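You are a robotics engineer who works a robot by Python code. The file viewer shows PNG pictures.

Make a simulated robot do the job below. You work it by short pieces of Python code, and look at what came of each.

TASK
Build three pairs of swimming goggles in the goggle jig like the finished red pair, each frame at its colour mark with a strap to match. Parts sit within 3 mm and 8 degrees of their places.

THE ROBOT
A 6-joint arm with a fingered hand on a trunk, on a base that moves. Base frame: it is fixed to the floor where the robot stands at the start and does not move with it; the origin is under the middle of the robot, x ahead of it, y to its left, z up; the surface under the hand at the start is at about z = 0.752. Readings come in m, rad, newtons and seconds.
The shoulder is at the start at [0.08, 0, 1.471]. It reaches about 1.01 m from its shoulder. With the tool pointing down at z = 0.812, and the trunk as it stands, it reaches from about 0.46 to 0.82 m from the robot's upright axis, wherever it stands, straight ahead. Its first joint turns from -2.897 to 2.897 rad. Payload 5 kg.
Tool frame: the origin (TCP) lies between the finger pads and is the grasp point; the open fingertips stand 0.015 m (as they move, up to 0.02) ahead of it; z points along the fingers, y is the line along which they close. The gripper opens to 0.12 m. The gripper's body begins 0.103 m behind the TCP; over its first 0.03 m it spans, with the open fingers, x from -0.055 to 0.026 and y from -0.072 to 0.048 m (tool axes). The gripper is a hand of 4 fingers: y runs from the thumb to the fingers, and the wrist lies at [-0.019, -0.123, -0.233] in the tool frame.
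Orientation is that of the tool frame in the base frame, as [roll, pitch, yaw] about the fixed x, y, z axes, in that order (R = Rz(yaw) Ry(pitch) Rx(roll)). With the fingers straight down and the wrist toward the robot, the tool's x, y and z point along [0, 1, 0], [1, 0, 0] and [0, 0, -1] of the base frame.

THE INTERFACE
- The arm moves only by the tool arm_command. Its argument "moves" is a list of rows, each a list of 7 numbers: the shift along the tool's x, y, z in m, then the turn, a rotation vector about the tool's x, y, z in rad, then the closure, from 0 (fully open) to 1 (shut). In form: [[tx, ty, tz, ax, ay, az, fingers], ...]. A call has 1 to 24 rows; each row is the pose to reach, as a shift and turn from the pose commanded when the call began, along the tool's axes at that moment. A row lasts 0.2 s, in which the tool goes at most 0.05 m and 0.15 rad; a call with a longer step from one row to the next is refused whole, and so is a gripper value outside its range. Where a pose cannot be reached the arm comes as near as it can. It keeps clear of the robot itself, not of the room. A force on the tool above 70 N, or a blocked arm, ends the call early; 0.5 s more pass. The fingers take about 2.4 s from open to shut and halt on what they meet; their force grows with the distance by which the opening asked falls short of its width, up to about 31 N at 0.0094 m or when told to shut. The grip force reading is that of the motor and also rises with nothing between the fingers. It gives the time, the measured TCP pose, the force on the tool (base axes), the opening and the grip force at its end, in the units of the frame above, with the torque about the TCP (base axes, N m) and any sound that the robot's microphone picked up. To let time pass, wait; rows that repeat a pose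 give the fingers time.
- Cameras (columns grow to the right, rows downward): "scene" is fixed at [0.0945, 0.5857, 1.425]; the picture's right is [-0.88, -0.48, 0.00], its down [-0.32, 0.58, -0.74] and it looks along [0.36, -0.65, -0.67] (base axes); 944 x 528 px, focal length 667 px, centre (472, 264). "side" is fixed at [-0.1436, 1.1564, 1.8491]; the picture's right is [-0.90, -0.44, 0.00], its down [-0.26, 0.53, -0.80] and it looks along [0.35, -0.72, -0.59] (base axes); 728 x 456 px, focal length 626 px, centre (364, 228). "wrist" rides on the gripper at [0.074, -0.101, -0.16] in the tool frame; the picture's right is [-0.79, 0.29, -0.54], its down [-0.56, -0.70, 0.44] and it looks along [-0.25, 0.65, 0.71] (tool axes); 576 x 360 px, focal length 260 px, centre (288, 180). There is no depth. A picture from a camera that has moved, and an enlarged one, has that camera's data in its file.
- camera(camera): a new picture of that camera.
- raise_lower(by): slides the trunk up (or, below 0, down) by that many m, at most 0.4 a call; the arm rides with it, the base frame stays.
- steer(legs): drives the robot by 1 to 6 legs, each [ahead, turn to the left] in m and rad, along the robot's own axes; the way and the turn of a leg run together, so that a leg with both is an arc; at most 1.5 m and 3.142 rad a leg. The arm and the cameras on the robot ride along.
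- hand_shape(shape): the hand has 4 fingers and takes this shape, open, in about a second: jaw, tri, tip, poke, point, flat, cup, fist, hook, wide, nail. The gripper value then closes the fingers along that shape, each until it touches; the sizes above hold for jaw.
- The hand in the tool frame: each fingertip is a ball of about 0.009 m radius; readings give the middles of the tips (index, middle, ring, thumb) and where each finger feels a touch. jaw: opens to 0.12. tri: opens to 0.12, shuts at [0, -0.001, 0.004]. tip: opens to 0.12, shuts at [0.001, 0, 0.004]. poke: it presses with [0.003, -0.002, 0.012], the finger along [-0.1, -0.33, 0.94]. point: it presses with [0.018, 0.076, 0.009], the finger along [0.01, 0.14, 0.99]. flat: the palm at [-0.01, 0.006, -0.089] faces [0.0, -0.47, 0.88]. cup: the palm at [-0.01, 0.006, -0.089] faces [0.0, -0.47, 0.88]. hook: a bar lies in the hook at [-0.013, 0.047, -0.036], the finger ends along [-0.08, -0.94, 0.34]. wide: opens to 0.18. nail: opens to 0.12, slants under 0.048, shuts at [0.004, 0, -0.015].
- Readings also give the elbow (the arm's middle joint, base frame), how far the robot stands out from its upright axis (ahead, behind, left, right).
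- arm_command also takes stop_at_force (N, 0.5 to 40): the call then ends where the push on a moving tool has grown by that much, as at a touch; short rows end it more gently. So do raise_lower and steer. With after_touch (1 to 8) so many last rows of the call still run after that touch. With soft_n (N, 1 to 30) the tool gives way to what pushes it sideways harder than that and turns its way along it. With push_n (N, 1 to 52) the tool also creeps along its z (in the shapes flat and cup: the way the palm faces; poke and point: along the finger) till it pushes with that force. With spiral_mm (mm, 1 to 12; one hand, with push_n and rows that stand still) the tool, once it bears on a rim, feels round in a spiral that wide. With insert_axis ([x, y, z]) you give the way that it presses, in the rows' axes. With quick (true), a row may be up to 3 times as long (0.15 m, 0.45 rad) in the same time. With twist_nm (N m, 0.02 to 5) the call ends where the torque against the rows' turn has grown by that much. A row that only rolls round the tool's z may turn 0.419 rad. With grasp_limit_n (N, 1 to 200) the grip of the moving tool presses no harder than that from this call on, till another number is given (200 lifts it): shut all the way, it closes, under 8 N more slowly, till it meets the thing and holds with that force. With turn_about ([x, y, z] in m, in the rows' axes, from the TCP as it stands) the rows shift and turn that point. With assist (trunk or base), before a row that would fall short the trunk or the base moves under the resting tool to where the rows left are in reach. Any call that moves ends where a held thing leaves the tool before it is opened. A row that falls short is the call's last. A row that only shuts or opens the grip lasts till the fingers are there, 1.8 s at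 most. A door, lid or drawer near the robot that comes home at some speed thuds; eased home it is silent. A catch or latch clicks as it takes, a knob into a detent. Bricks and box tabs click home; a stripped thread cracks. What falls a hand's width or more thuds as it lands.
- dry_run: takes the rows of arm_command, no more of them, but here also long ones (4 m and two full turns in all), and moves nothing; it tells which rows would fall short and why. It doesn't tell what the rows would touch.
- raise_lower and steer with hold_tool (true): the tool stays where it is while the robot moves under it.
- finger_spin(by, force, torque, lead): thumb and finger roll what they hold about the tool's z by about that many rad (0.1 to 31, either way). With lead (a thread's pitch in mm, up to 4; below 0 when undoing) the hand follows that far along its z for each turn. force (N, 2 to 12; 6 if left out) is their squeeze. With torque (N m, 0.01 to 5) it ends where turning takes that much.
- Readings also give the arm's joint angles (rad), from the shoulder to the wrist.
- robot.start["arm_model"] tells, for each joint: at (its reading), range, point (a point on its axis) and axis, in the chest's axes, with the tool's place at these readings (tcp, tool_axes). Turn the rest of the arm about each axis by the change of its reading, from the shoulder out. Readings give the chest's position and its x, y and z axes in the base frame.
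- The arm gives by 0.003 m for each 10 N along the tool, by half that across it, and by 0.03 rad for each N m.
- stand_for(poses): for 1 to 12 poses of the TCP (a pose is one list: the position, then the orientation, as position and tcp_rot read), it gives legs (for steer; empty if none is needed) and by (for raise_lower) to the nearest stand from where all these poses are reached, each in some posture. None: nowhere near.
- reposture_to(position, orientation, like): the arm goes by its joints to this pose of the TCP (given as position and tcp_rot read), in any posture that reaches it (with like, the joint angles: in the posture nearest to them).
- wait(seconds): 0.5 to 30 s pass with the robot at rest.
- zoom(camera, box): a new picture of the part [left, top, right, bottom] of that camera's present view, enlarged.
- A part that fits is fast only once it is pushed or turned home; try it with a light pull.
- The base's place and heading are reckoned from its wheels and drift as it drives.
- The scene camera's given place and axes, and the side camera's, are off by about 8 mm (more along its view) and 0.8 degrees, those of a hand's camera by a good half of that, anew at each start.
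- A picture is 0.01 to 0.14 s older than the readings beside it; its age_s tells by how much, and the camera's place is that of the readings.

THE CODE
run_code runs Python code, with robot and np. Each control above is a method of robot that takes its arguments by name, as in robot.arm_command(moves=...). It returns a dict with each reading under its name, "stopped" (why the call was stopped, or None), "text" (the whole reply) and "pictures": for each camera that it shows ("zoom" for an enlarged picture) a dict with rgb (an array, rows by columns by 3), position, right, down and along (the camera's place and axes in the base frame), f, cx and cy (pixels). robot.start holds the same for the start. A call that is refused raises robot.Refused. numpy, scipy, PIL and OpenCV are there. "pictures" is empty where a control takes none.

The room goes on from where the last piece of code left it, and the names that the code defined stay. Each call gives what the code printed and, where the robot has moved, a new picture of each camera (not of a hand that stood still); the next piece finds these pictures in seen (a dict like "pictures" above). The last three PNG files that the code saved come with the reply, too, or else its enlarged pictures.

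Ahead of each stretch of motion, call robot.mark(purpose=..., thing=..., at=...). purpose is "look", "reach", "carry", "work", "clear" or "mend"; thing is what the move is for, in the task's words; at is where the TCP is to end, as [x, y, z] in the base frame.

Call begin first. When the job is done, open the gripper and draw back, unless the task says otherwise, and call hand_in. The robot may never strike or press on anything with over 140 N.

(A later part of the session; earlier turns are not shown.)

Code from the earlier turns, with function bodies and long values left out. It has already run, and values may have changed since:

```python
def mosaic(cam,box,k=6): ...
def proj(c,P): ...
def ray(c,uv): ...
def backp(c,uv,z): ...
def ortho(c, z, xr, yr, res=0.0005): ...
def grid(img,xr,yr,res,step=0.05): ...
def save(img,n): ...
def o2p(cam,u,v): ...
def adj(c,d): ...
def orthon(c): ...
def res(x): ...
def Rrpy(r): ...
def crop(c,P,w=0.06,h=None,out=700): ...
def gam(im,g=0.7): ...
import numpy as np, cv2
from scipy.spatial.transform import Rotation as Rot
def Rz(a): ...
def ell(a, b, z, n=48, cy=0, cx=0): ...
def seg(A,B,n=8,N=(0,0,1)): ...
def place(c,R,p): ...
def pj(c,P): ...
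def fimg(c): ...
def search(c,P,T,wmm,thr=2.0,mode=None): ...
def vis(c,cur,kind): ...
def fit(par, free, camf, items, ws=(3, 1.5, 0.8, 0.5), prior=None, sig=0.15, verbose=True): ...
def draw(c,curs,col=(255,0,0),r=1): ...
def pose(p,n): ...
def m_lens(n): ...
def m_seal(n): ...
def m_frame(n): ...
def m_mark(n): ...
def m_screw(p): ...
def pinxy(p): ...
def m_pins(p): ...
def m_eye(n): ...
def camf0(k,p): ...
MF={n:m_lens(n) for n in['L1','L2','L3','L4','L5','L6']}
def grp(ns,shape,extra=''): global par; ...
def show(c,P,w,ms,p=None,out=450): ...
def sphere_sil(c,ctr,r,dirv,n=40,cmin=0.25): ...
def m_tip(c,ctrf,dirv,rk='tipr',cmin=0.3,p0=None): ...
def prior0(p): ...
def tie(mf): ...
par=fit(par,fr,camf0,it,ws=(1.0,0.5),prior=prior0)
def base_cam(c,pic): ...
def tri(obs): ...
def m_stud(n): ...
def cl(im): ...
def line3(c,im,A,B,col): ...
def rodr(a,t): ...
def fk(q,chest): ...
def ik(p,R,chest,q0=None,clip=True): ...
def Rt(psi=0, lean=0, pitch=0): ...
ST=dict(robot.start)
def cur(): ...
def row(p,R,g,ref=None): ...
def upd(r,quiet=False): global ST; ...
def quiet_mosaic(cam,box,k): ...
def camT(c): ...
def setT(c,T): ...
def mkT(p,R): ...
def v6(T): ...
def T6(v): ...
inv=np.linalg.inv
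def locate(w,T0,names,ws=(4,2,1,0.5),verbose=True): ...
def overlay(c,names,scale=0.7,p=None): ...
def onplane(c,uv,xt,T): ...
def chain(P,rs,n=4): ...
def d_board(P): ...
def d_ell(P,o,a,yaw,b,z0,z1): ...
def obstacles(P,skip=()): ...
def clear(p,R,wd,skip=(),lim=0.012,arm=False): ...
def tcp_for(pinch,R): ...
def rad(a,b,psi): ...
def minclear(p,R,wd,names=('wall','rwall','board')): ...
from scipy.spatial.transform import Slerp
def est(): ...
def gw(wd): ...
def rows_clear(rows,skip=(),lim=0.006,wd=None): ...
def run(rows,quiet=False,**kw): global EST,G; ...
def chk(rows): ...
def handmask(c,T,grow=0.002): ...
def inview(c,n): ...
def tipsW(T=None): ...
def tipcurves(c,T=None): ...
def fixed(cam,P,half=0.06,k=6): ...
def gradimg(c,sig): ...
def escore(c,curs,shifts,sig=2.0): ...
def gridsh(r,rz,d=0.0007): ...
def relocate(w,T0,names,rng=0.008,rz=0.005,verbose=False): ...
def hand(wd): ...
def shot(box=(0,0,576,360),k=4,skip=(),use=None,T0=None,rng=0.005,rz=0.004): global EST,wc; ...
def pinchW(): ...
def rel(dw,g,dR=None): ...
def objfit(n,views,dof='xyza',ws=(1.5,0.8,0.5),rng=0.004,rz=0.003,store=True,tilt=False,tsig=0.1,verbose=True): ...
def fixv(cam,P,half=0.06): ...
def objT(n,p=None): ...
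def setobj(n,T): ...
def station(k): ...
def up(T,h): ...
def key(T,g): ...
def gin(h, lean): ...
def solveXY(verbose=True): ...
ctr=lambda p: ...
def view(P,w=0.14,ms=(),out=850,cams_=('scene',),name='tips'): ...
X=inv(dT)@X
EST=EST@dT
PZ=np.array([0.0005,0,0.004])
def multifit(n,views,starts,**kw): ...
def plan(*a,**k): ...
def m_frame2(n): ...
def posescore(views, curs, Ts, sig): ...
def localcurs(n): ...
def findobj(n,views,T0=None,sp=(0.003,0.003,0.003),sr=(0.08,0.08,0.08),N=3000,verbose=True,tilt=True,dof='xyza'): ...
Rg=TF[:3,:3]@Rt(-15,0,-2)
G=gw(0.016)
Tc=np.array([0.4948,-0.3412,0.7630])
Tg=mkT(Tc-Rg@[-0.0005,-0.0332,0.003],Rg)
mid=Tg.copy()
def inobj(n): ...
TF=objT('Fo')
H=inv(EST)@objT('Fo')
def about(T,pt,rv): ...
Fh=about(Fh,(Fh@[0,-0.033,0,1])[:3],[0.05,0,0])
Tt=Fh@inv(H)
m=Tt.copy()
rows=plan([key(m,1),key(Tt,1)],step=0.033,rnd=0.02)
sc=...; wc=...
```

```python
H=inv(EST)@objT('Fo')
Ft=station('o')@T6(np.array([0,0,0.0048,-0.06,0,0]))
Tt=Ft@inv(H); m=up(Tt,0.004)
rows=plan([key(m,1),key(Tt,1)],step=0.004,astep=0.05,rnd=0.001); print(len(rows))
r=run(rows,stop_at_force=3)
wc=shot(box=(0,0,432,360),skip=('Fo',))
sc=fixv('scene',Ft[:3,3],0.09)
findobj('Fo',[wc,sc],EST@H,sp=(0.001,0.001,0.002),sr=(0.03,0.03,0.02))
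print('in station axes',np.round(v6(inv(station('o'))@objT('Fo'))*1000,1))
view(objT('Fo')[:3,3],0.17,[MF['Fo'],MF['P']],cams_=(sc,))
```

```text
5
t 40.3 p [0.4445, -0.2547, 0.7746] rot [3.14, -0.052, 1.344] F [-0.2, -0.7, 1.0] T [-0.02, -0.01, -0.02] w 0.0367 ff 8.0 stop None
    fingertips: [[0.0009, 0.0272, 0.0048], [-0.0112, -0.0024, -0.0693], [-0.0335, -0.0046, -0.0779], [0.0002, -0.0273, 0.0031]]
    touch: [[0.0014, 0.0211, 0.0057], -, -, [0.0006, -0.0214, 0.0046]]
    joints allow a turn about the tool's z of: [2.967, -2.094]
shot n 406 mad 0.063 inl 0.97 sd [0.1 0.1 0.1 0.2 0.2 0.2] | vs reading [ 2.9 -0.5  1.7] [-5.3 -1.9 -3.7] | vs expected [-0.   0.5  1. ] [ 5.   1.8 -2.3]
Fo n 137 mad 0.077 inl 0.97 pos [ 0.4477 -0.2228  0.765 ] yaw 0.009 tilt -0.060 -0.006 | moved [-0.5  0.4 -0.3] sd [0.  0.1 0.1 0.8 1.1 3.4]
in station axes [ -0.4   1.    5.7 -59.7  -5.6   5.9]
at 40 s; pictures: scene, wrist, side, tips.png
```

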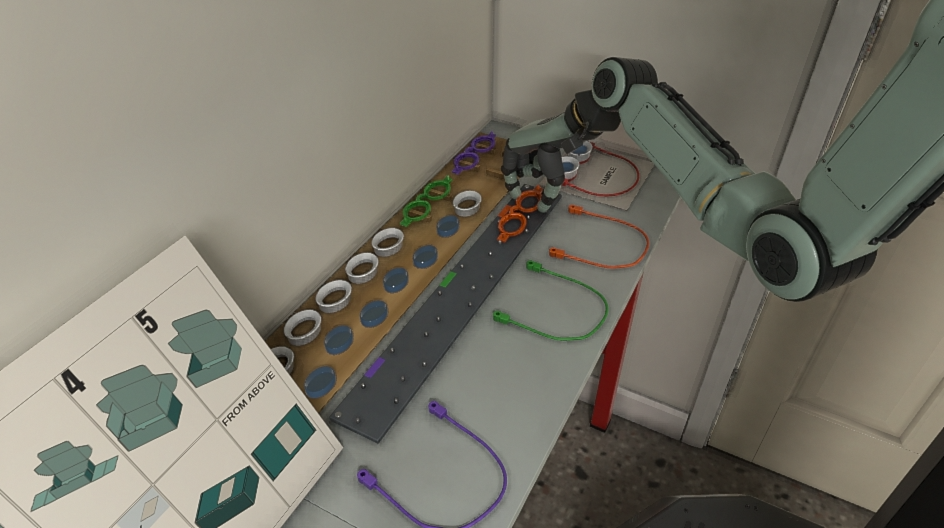

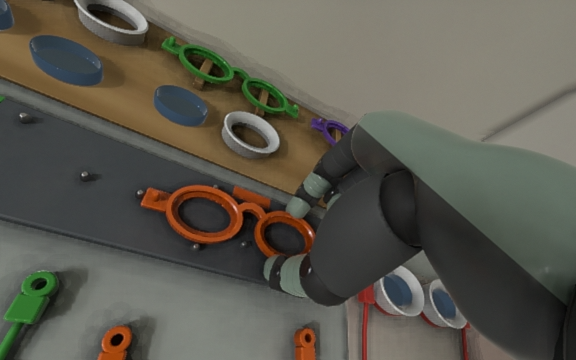

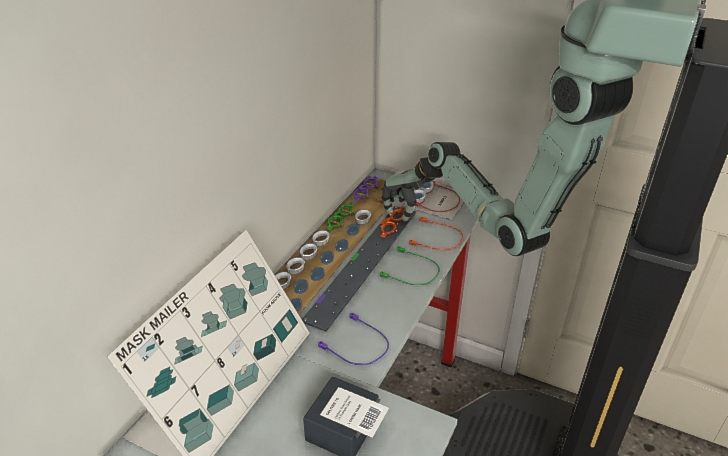

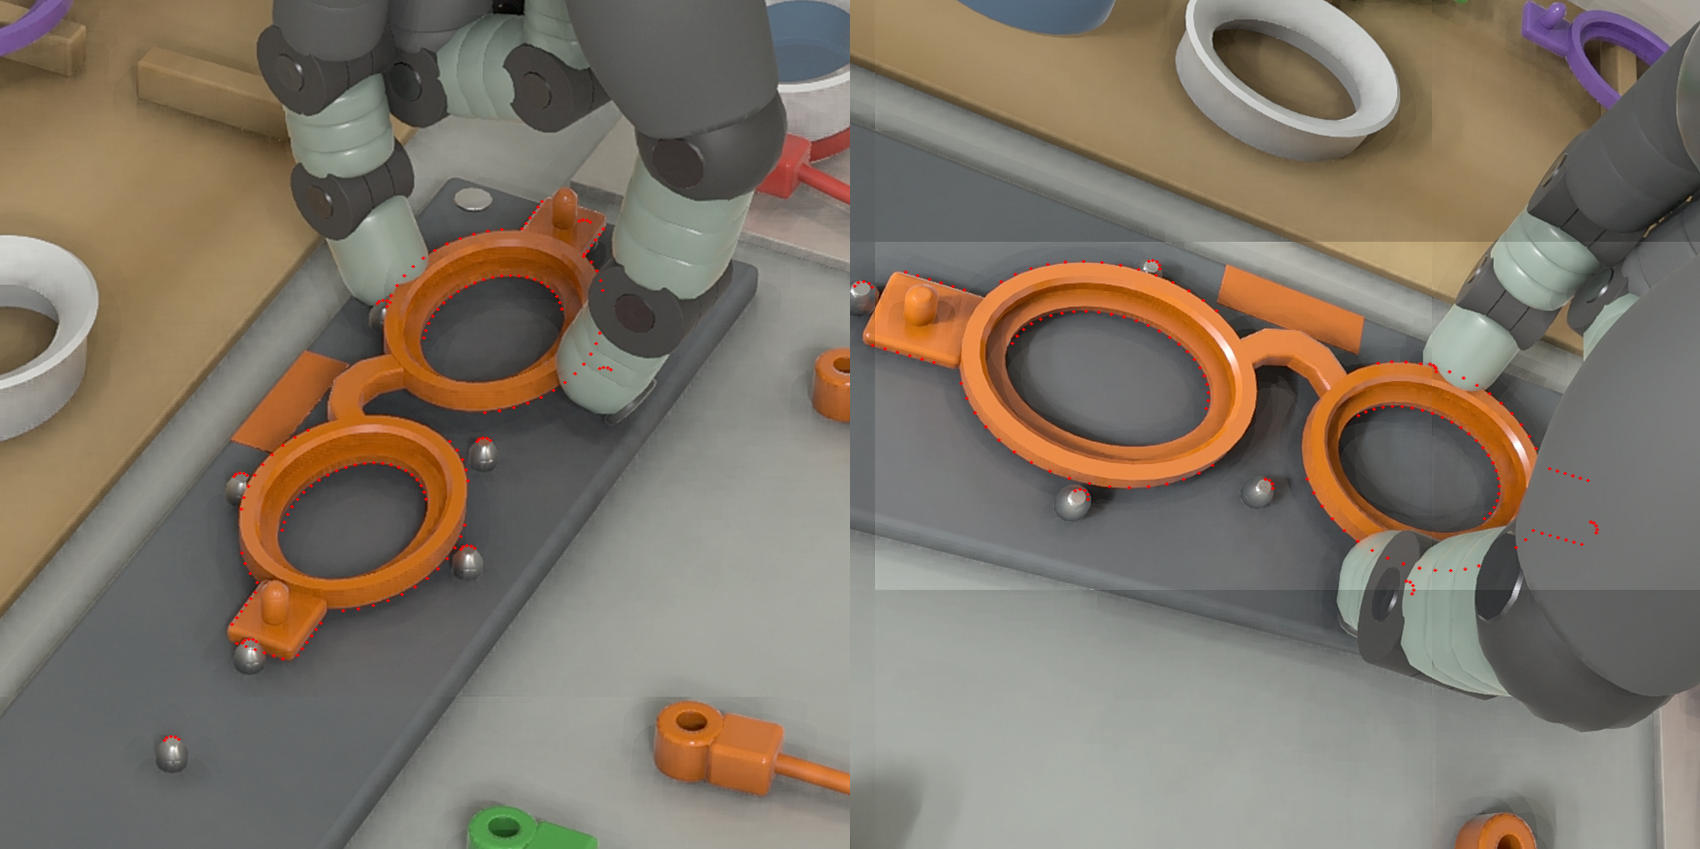

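```python
def hand(wd):
    yt=wd/2+0.009; u=(0.069-yt)/0.031
    S={}
    S['idx']=chain([(0,yt,0.0047),(0.001,yt-0.002+0.0085*min(u,1.3),-0.0137),(0.006,0.057-0.007*u,-0.045+0.003*u),(0.011,0.036,-0.086)],[0.0088,0.0115,0.012,0.013])+[[0,yt+0.003,0.005,0.008]]
    S['thb']=chain([(0,-yt,0.0045),(0,-yt+0.007-0.015*min(u,1.3),-0.022),(0.003,-0.050,-0.061),(0.003,-0.035,-0.11)],[0.0097,0.0125,0.013,0.02])
    S['nail']=[[sx*0.0045,yt+0.003,0.0147,0.0008] for sx in(-1,0,1)]+[[sx*0.0058,-yt-0.004,0.014,0.0008] for sx in(-1,0,1)]
    S['mid']=chain([(-0.013,0.036,-0.09),(-0.017,0.042,-0.036),(-0.012,0.006,-0.041),(-0.011,-0.004,-0.055)],[0.013,0.0115,0.0108,0.009])
    S['rng']=chain([(-0.038,0.032,-0.09),(-0.039,0.037,-0.041),(-0.034,0.001,-0.048),(-0.033,-0.009,-0.062)],[0.013,0.0115,0.0108,0.009])
    S['palm']=sum([chain([(x,0.03,-0.1),(x*0.8-0.004,-0.07,-0.17)],[0.018,0.025],5) for x in(0.011,-0.016,-0.042)],[])
    S['cam']=[[0.08,-0.115,-0.174,0.028],[0.05,-0.11,-0.19,0.025]]
    S['wrist']=chain([(-0.019,-0.08,-0.177),(-0.019,-0.123,-0.233)],[0.04,0.045])
    return {k:np.array(v) for k,v in S.items()}
def gpose(pt,psi,lean=0,pitch=0):
    R_=Rt(psi,lean,pitch); return mkT(np.array(pt)-R_@PZ,R_)
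for psi,lean in((-50,18),(-50,22),(-52,20),(-50,25)):
    T=objT('Fp')@gpose([0,-0.033,0.004],psi,lean,-2); print(psi,lean,clear(T[:3,3],T[:3,:3],0.0545,lim=0.01))
GF=gpose([0,-0.033,0.004],-51,22,-2)
robot.mark(purpose='clear',thing='orange frame',at=list(EST[:3,3]+[0,0,0.03]))
d=[0.0003,-0.0007,-0.0008]
r=run([rel(d,1.0),rel(d,gw(0.05))])
Th=up(objT('Fp')@GF,0.02)
rows=plan([key(up(EST,0.035),gw(0.052)),key(up(Th,0.012),gw(0.0545)),key(Th,gw(0.0545))],step=0.035,rnd=0.01); print(len(rows))
sc=fixv('scene',station('o')[:3,3],0.09); findobj('Fo',[sc],station('o'),sp=(0.001,0.001,0.001),sr=(0.01,0.01,0.01))
print('in station axes',np.round(v6(inv(station('o'))@objT('Fo'))*1000,1))
rows_clear(rows,lim=0.008); chk(rows)
save(show(sc,station('o')[:3,3],0.17,[MF['Fo']],out=850),'tips')
```

```text
-50 18 surf/nail:0.3 wall/idx:0.7 Fp/thb:2.3
-50 22 surf/nail:0.2 Fp/thb:2.3 wall/idx:3.0
-52 20 surf/nail:0.3 Fp/thb:2.1 wall/idx:3.4
-50 25 surf/nail:0.3 Fp/thb:2.3 wall/idx:4.4
t 41.8 p [0.4455, -0.2564, 0.7717] rot [-3.142, -0.052, 1.344] F [0.3, 0.2, 0.7] T [-0.02, 0.03, 0.02] w 0.0506 ff 0.0 stop None
    fingertips: [[-0.0006, 0.0351, 0.0054], [-0.0111, -0.0057, -0.057], [-0.0332, -0.0083, -0.0668], [0.0001, -0.036, 0.004]]
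    joints allow a turn about the tool's z of: [2.967, -1.92]
9
Fo n 86 mad 0.089 inl 0.94 pos [ 0.4469 -0.2217  0.7622] yaw 0.001 tilt 0.004 -0.002 | moved [-1.2  2.1  2.8] sd [0.6 1.5 1.2 1.4 1.8 3.7]
in station axes [-1.2  2.1  2.8  4.4 -1.9 -1.6]
  row 8 / 9 wall/idx:5.3
  row 9 / 9 wall/idx:3.8
at 42 s; pictures: scene, wrist, side, tips.png
```

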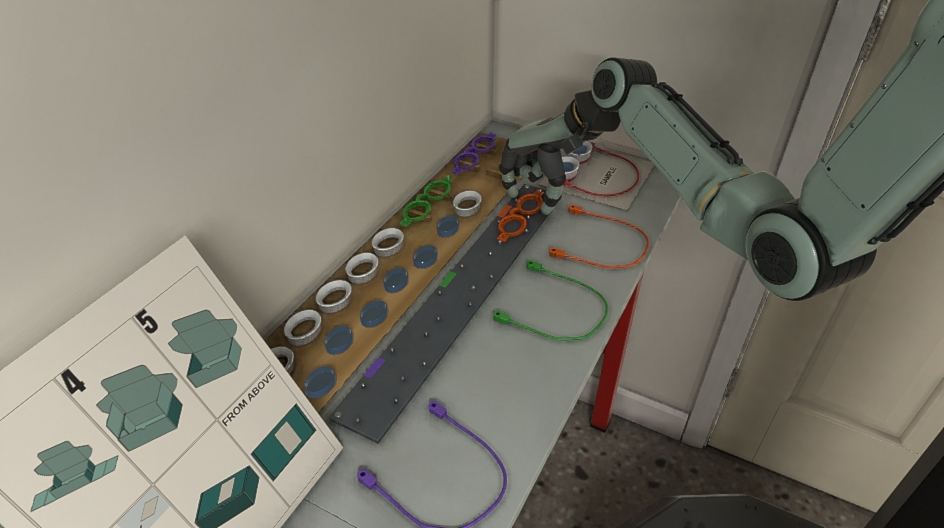

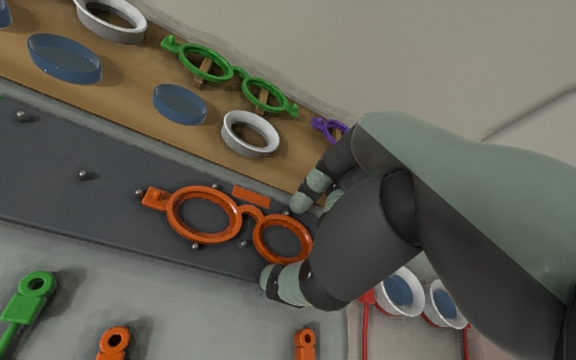

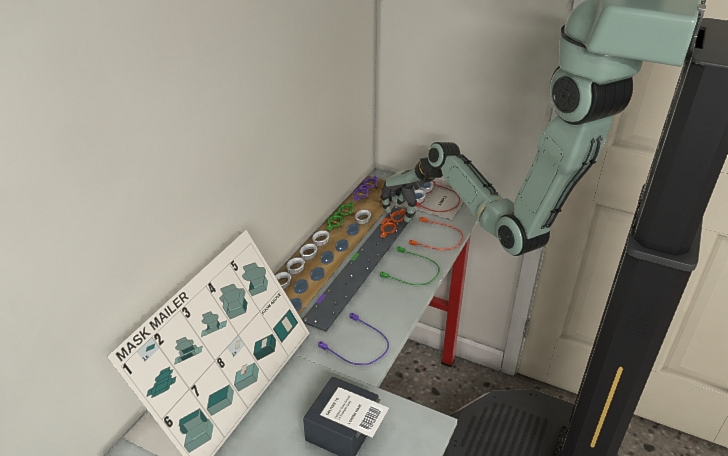

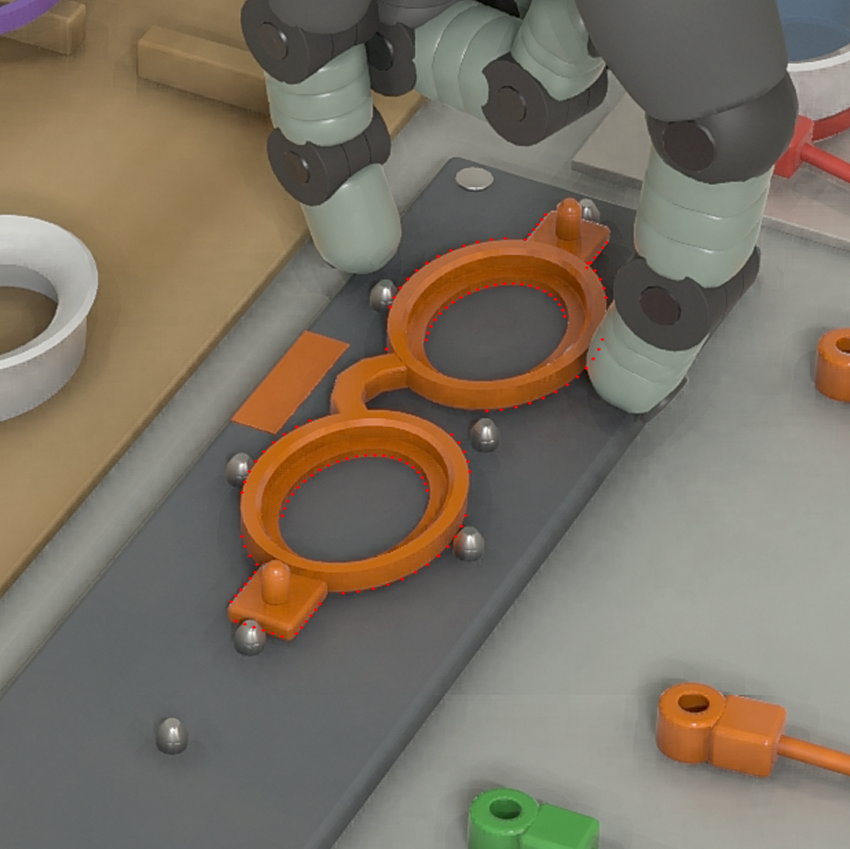

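```python
wc=shot(box=(0,0,432,360),skip=('Fo',))
findobj('Fo',[wc,sc],station('o'),sp=(0.001,0.001,0.001),sr=(0.01,0.01,0.01))
print('in station axes',np.round(v6(inv(station('o'))@objT('Fo'))*1000,1))
GF=gpose([0,-0.033,0.0043],-51,23,-2)
def sh(T,d): T=T.copy(); T[:3,3]+=d; return T
Tg=objT('Fp')@GF; Th=sh(Tg,[-0.006,0,0.021])
rows=plan([key(up(EST,0.035),gw(0.052)),key(sh(Th,[-0.012,0.006,0.012]),gw(0.0545)),key(Th,gw(0.0545))],step=0.035,rnd=0.01); rows_clear(rows,lim=0.008)
robot.mark(purpose='reach',thing='purple frame',at=list(Tg[:3,3]))
r=run(rows)
wc=shot(box=(0,90,432,360),rng=0.006)
sc=fixv('scene',objT('Fp')[:3,3],0.09)
inobj('Fp')
view(pinchW(),0.16,[MF['Fp']]+tipcurves(wc),cams_=(sc,))
```

```text
shot n 406 mad 0.056 inl 0.97 sd [0.1 0.1 0.1 0.2 0.2 0.2] | vs reading [2.3 0.3 3.3] [-4.6 -1.9 -3.3] | vs expected [ 0.2 -0.2 -0.5] [1.  1.2 0.4]
Fo n 162 mad 0.058 inl 0.95 pos [ 0.4479 -0.224   0.7603] yaw -0.001 tilt 0.001 -0.010 | moved [-0.2 -0.3  1. ] sd [0.  0.1 0.1 0.8 1.  2.5]
in station axes [-0.2 -0.3  1.   1.4 -9.9 -3.6]
t 44.2 p [0.5922, -0.3829, 0.795] rot [-3.102, -0.399, 0.683] F [0.8, 0.3, -0.2] T [-0.01, -0.01, 0.01] w 0.0538 ff 0.1 stop None
    fingertips: [[-0.0001, 0.0363, 0.0051], [-0.011, -0.0065, -0.0544], [-0.0321, -0.0092, -0.0658], [0.0001, -0.036, 0.0037]]
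    joints allow a turn about the tool's z of: [1.047, -0.698]
shot n 93 mad 0.066 inl 0.98 sd [1.3 0.6 0.5 2.3 6.2 0.9] | vs reading [ 2.7 -0.3  0.7] [ 3.4 -0.4  0.5] | vs expected [ 0.7 -0.3  1. ] [5.2 4.2 1.6]
 tips in Fp [[17.8, -61.1, 23.6], [-28.8, -5.9, 27.8]]
at 44 s; pictures: scene, wrist, side, tips.png
```

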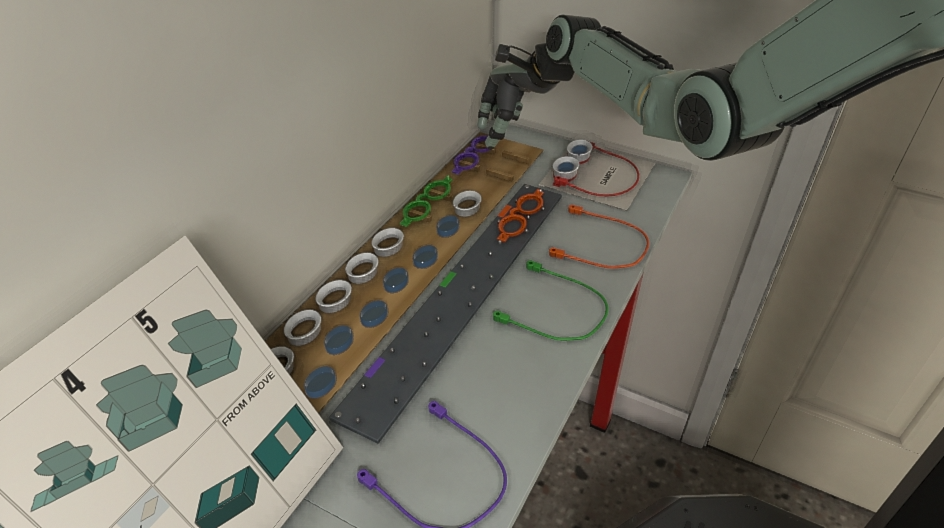

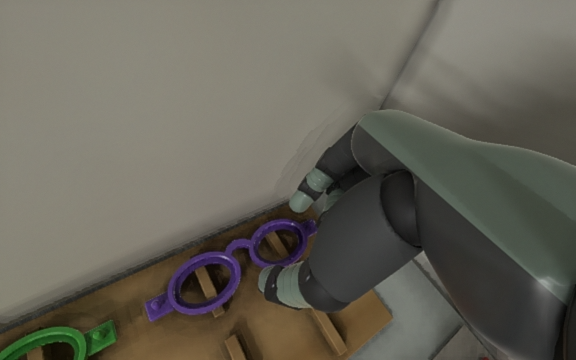

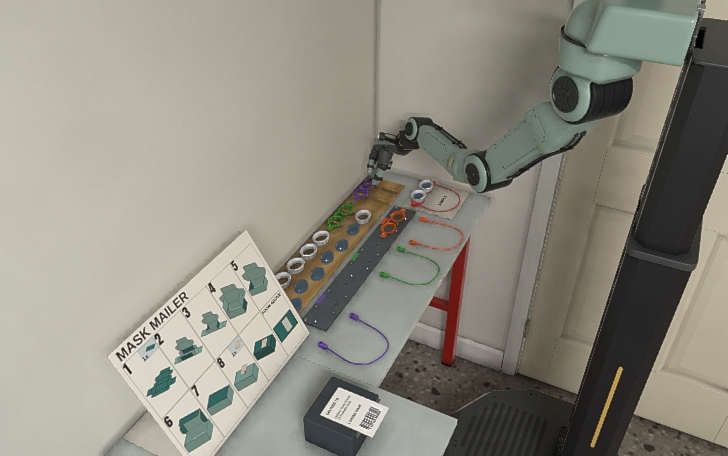

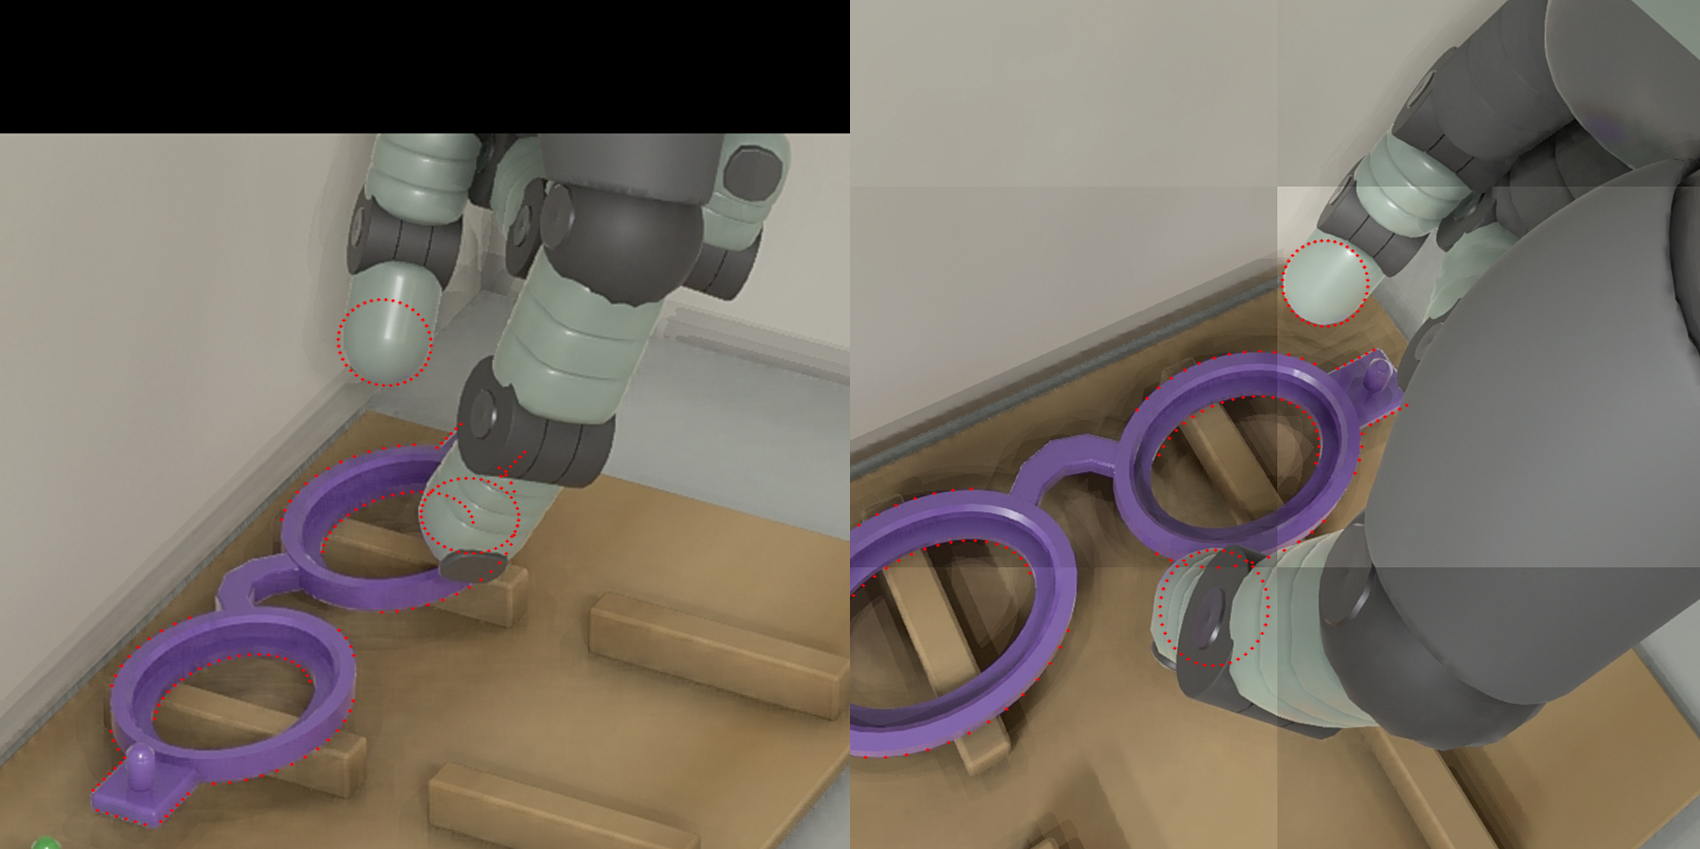

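```python
GF=gpose([0,-0.033,0.0040],-51,23,-0.5)
Tg=objT('Fp')@GF
rows=plan([key(sh(Tg,[-0.0005,0,0.012]),G),key(Tg,G)],step=0.005,rnd=0.002); rows_clear(rows,lim=0.004)
r=run(rows,stop_at_force=3)
wc=shot(box=(0,90,432,360)); inobj('Fp')
```

```text
row 4 / 7 Fp/thb:3.8
  row 5 / 7 Fp/thb:2.4
  row 6 / 7 Fp/thb:2.2 surf/nail:2.3
  row 7 / 7 surf/nail:1.2 Fp/thb:2.2
t 45.9 p [0.5987, -0.3821, 0.7698] rot [3.141, -0.403, 0.688] F [-0.2, 0.4, 1.1] T [0.0, 0.03, -0.02] w 0.0538 ff 0.0 stop None
    fingertips: [[-0.0001, 0.0363, 0.0051], [-0.011, -0.0065, -0.0544], [-0.0321, -0.0092, -0.0658], [0.0001, -0.036, 0.0037]]
    joints allow a turn about the tool's z of: [0.873, -0.524]
shot n 90 mad 0.069 inl 0.98 sd [1.2 0.6 0.5 2.5 6.4 1. ] | vs reading [ 2.5 -0.7  2.7] [ 2.6 15.1  1.5] | vs expected [ 1.   0.  -0.9] [-3.   8.5  2.2]
 tips in Fp [[23.9, -61.1, 1.4], [-22.2, -5.4, 3.6]]
at 46 s; pictures: scene, wrist, side, 540_zoom.png, 541_zoom.png, 542_zoom.png
```

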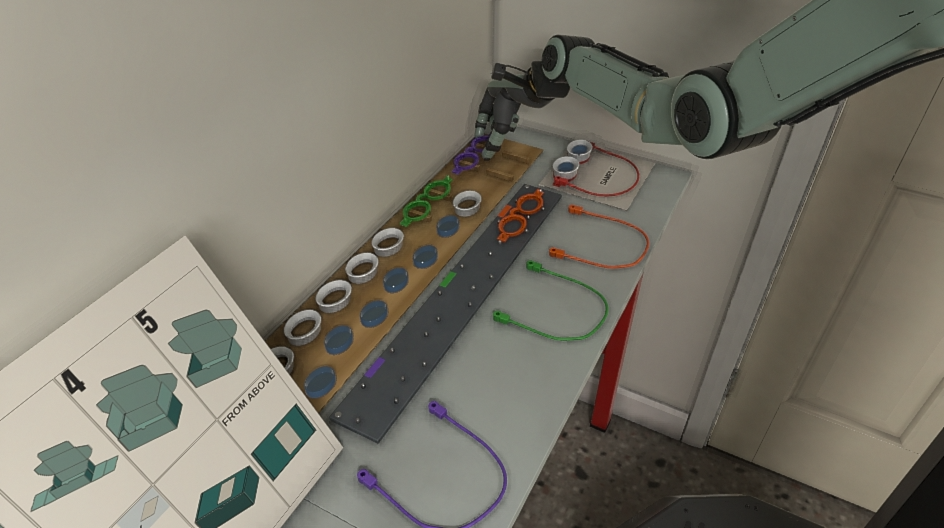

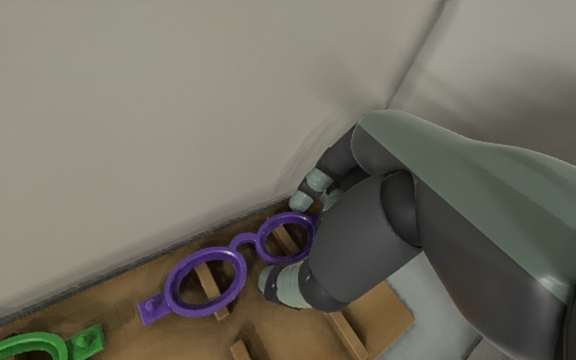

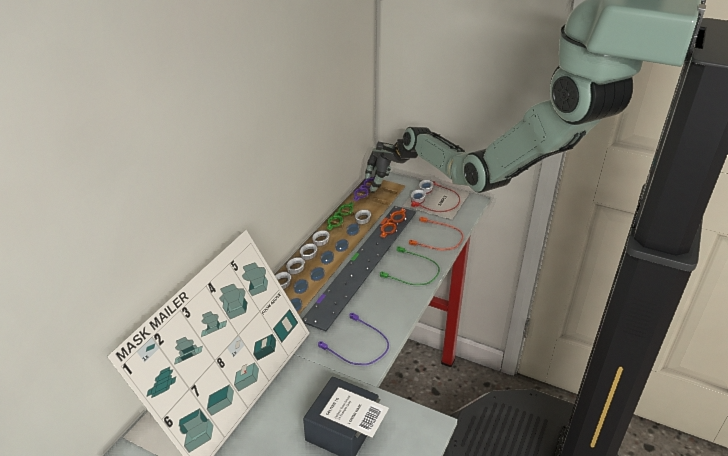

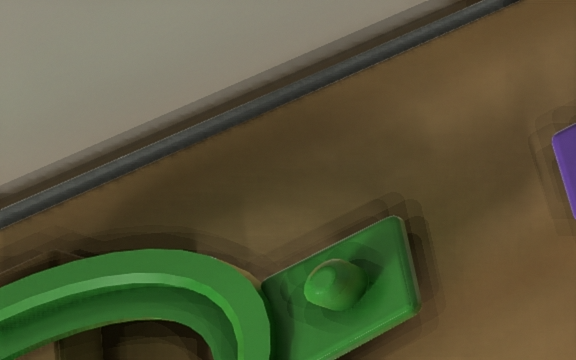

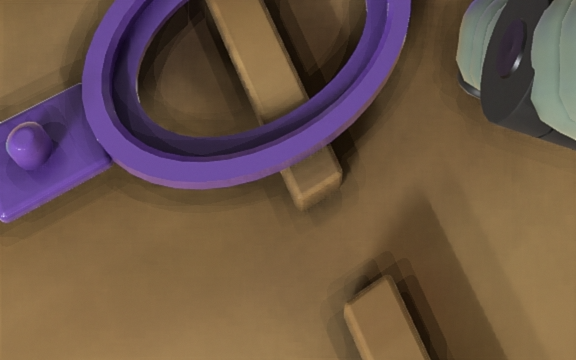

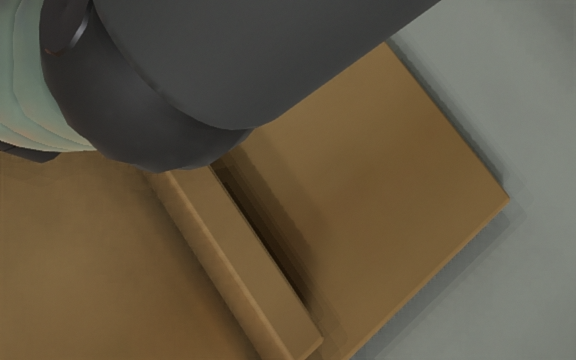

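```python
def locate(w,T0,names,ws=(4,2,1,0.5),verbose=True):
    fimg(w); b=setT(w,T0); p=dict(par); fr=['k%d'%j for j in range(6)]; p.update({k:0. for k in fr})
    cf=lambda k,p: adj(b,np.array([p[k] for k in fr]))
    st={n:MF[n](par) for n in names}
    it=[('w',(lambda p,n=n:st[n])) for n in names]
    r0=Rot.from_matrix(cur()[1]@X[:3,:3]@T0[:3,:3].T).as_rotvec()
    p=fit(p,fr,cf,it,ws=ws,prior=lambda p:[p[k]/0.01 for k in fr[:3]]+[(p[k]-r0[j])/0.0025 for j,k in enumerate(fr[3:])],verbose=verbose)
    return cf(0,p),p
d=[-0.0006,0,0.0006]
r=run([rel(d,gw(0.051)),rel(d,1.0)],grasp_limit_n=8)
wc=shot(box=(0,90,432,360),skip=('Fp',),use=['Fg']) if False else wc
H=inv(EST)@objT('Fp'); TF=objT('Fp')
robot.mark(purpose='carry',thing='purple frame',at=list((up(station('p'),0.006)@inv(H))[:3,3]))
r=run([rel(v,1.0) for v in([0,0,0.003],[-0.001,0,0.008],[-0.004,0,0.014],[-0.008,0,0.018])])
wc=shot(box=(0,90,432,360),skip=('Fp',))
sc=fixv('scene',TF[:3,3],0.09)
findobj('Fp',[wc,sc],EST@H,sp=(0.002,0.002,0.004),sr=(0.08,0.08,0.08))
inobj('Fp')
view(objT('Fp')[:3,3],0.17,[MF['Fp']]+tipcurves(wc),cams_=(sc,))
```

```text
t 47.0 p [0.598, -0.3832, 0.7715] rot [3.141, -0.403, 0.688] F [0.4, 0.3, 0.6] T [0.01, 0.02, 0.0] w 0.0444 ff 7.8 stop None
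    fingertips: [[-0.0001, 0.0296, 0.0051], [-0.0111, -0.0039, -0.0572], [-0.0329, -0.0077, -0.067], [0.0, -0.0321, 0.003]]
    touch: [[-0.0019, 0.0235, 0.0048], -, -, [0.0008, -0.0261, 0.0061]]
    joints allow a turn about the tool's z of: [0.873, -0.524]
t 48.3 p [0.5897, -0.3815, 0.7886] rot [-3.139, -0.4, 0.688] F [-0.4, 0.2, -0.6] T [-0.02, 0.01, 0.01] w 0.0415 ff 7.8 stop None
    fingertips: [[0.0, 0.0292, 0.0043], [-0.0115, -0.0029, -0.0684], [-0.0333, -0.005, -0.0772], [0.0008, -0.0311, 0.0029]]
    touch: [[-0.001, 0.0233, 0.0044], -, -, [0.0006, -0.0244, 0.0053]]
    joints allow a turn about the tool's z of: [1.047, -0.698]
shot n 33 mad 0.042 inl 0.97 sd [0.5 0.5 0.9 2.4 2.5 1.9] | vs reading [ 2.1 -1.   2. ] [-0.5  0.4  2.9] | vs expected [-0.8  0.3 -0.5] [ -2.7 -10.6   2.6]
Fp n 89 mad 0.077 inl 0.94 pos [ 0.596  -0.3499  0.7802] yaw -0.094 tilt -0.051 0.031 | moved [ 3.1 -1.7 -3.2] sd [0.1 0.1 0.1 1.2 2.1 4.2]
 tips in Fp [[20.6, -52.6, 4.1], [-22.0, -9.9, 7.0]] touch [ 15.8 -49.    3.7] touch [-16.6 -14.    4.7]
at 48 s; pictures: scene, wrist, side, tips.png
```

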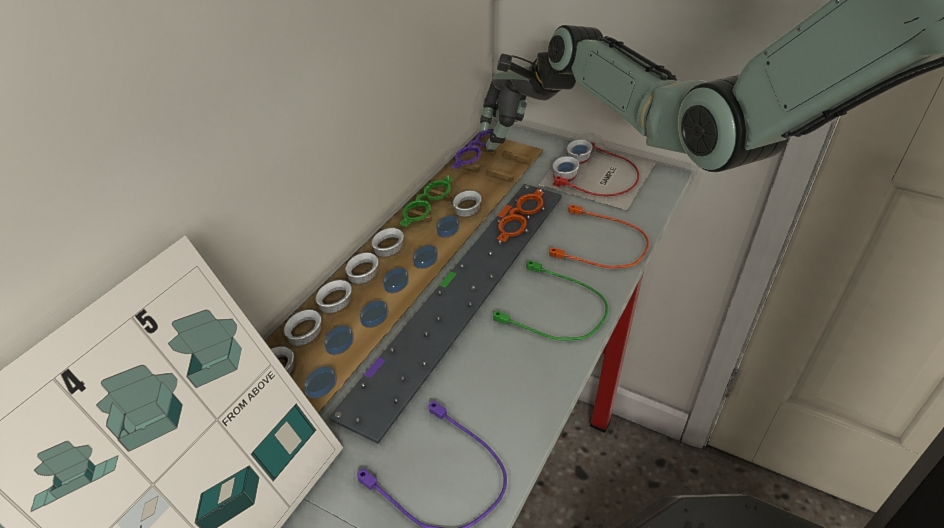

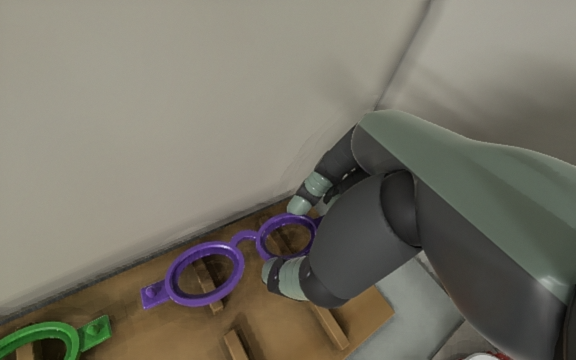

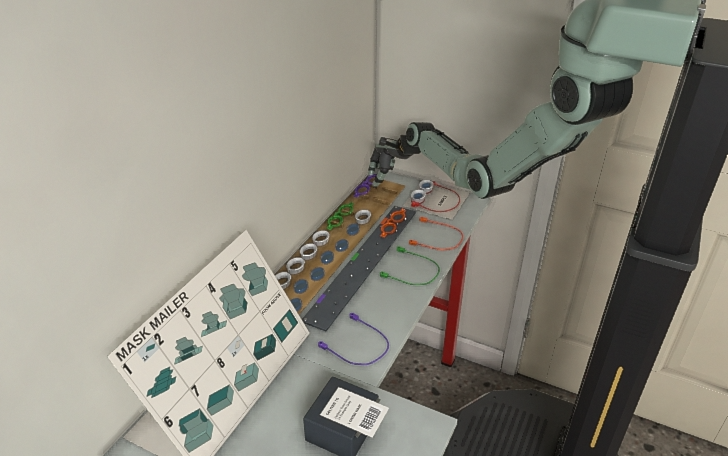

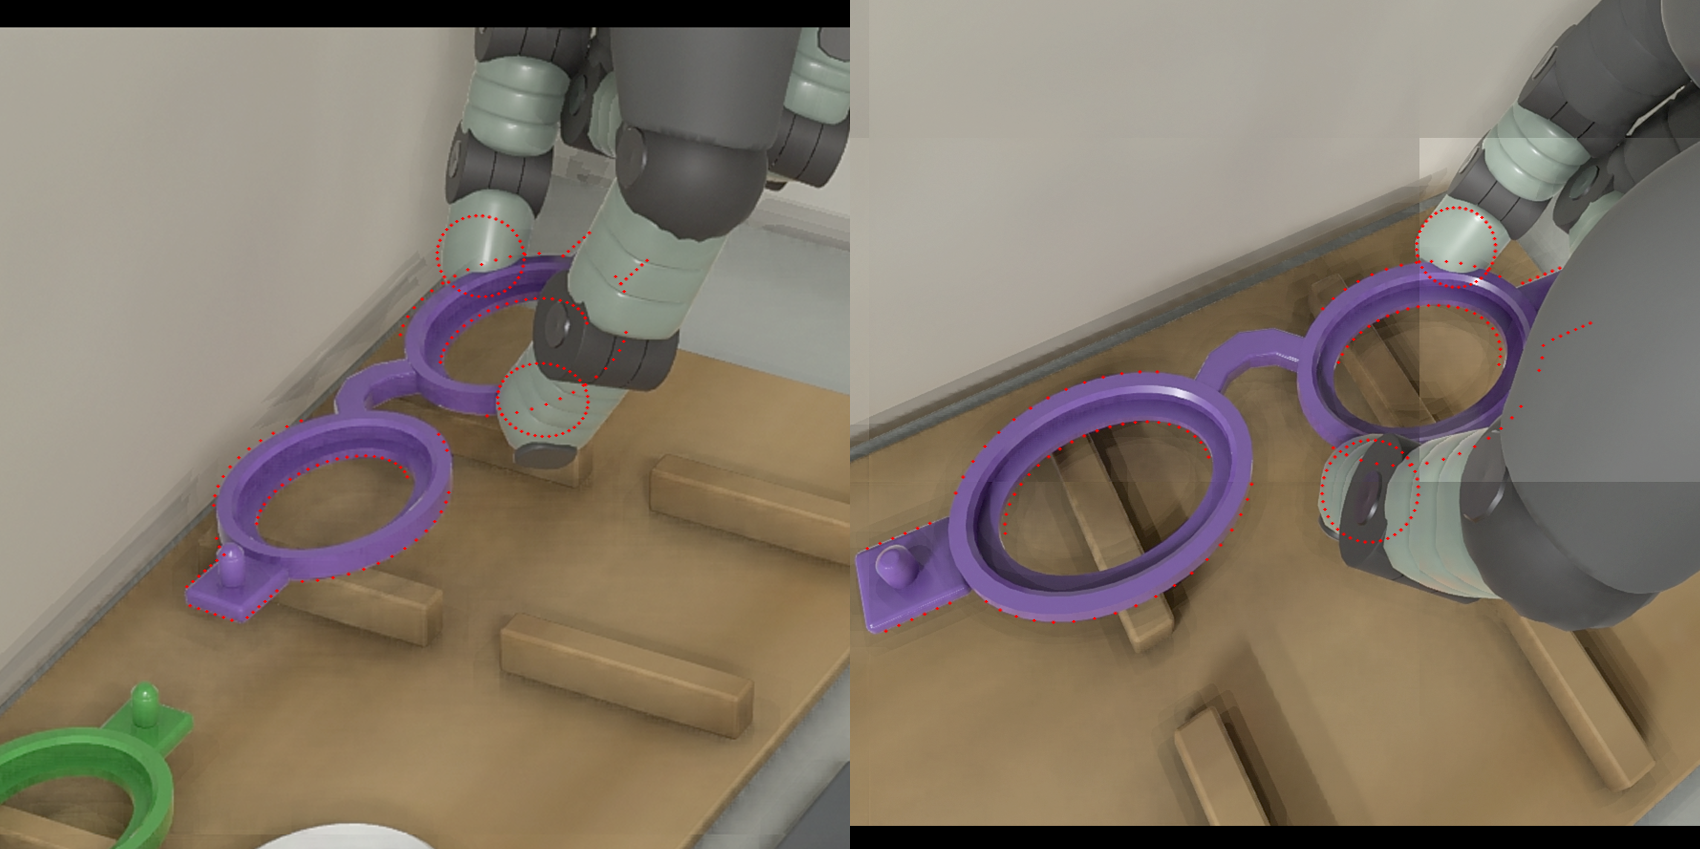

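```python
H=inv(EST)@objT('Fp'); H0=H.copy()
Fm=mkT([0.530,-0.340,0.788],Rz(-0.02)); Tt=Fm@inv(H)
rows=plan([key(Tt,1)],step=0.025); print(len(rows)); rows_clear(rows,skip=('Fp',),wd=0.044)
r=run(rows)
wc=shot(box=(0,90,432,360),skip=('Fp',))
sc=fixv('scene',Fm[:3,3],0.09)
findobj('Fp',[wc,sc],EST@H,sp=(0.002,0.002,0.003),sr=(0.05,0.05,0.08))
inobj('Fp'); H=inv(EST)@objT('Fp'); print('slip',np.round(v6(inv(H0)@H)*1000,1))
view(objT('Fp')[:3,3],0.17,[MF['Fp']]+tipcurves(wc),cams_=(sc,))
```

```text
5
t 49.7 p [0.5254, -0.3719, 0.7951] rot [-3.114, -0.457, 0.751] F [0.6, 0.3, -0.3] T [-0.03, 0.02, -0.03] w 0.0412 ff 8.3 stop None
    fingertips: [[0.0, 0.0292, 0.0043], [-0.0112, -0.0034, -0.0696], [-0.0333, -0.005, -0.0772], [0.0, -0.0315, 0.0039]]
    touch: [[-0.0011, 0.0231, 0.0044], -, -, [0.0002, -0.0247, 0.0062]]
    joints allow a turn about the tool's z of: [1.571, -1.047]
shot n 87 mad 0.063 inl 0.97 sd [0.3 0.4 0.4 1.6 1.5 0.7] | vs reading [ 1.6 -0.7  2.8] [-2.1 -0.7 -3.3] | vs expected [-1.   0.7  1.3] [ 0.7  0.4 -6.7]
Fp n 109 mad 0.062 inl 0.95 pos [ 0.5297 -0.339   0.7885] yaw -0.036 tilt -0.006 -0.022 | moved [ 0.5  0.2 -0.9] sd [0.  0.1 0.1 1.2 1.8 4.8]
 tips in Fp [[20.7, -52.6, 4.2], [-22.7, -10.3, 7.1]] touch [ 15.7 -49.    3.9] touch [-17.1 -14.2   4.9]
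slip [  0.5   0.3  -0.9  -5.5 -22.9  -9.5]
at 50 s; pictures: scene, wrist, side, tips.png
```

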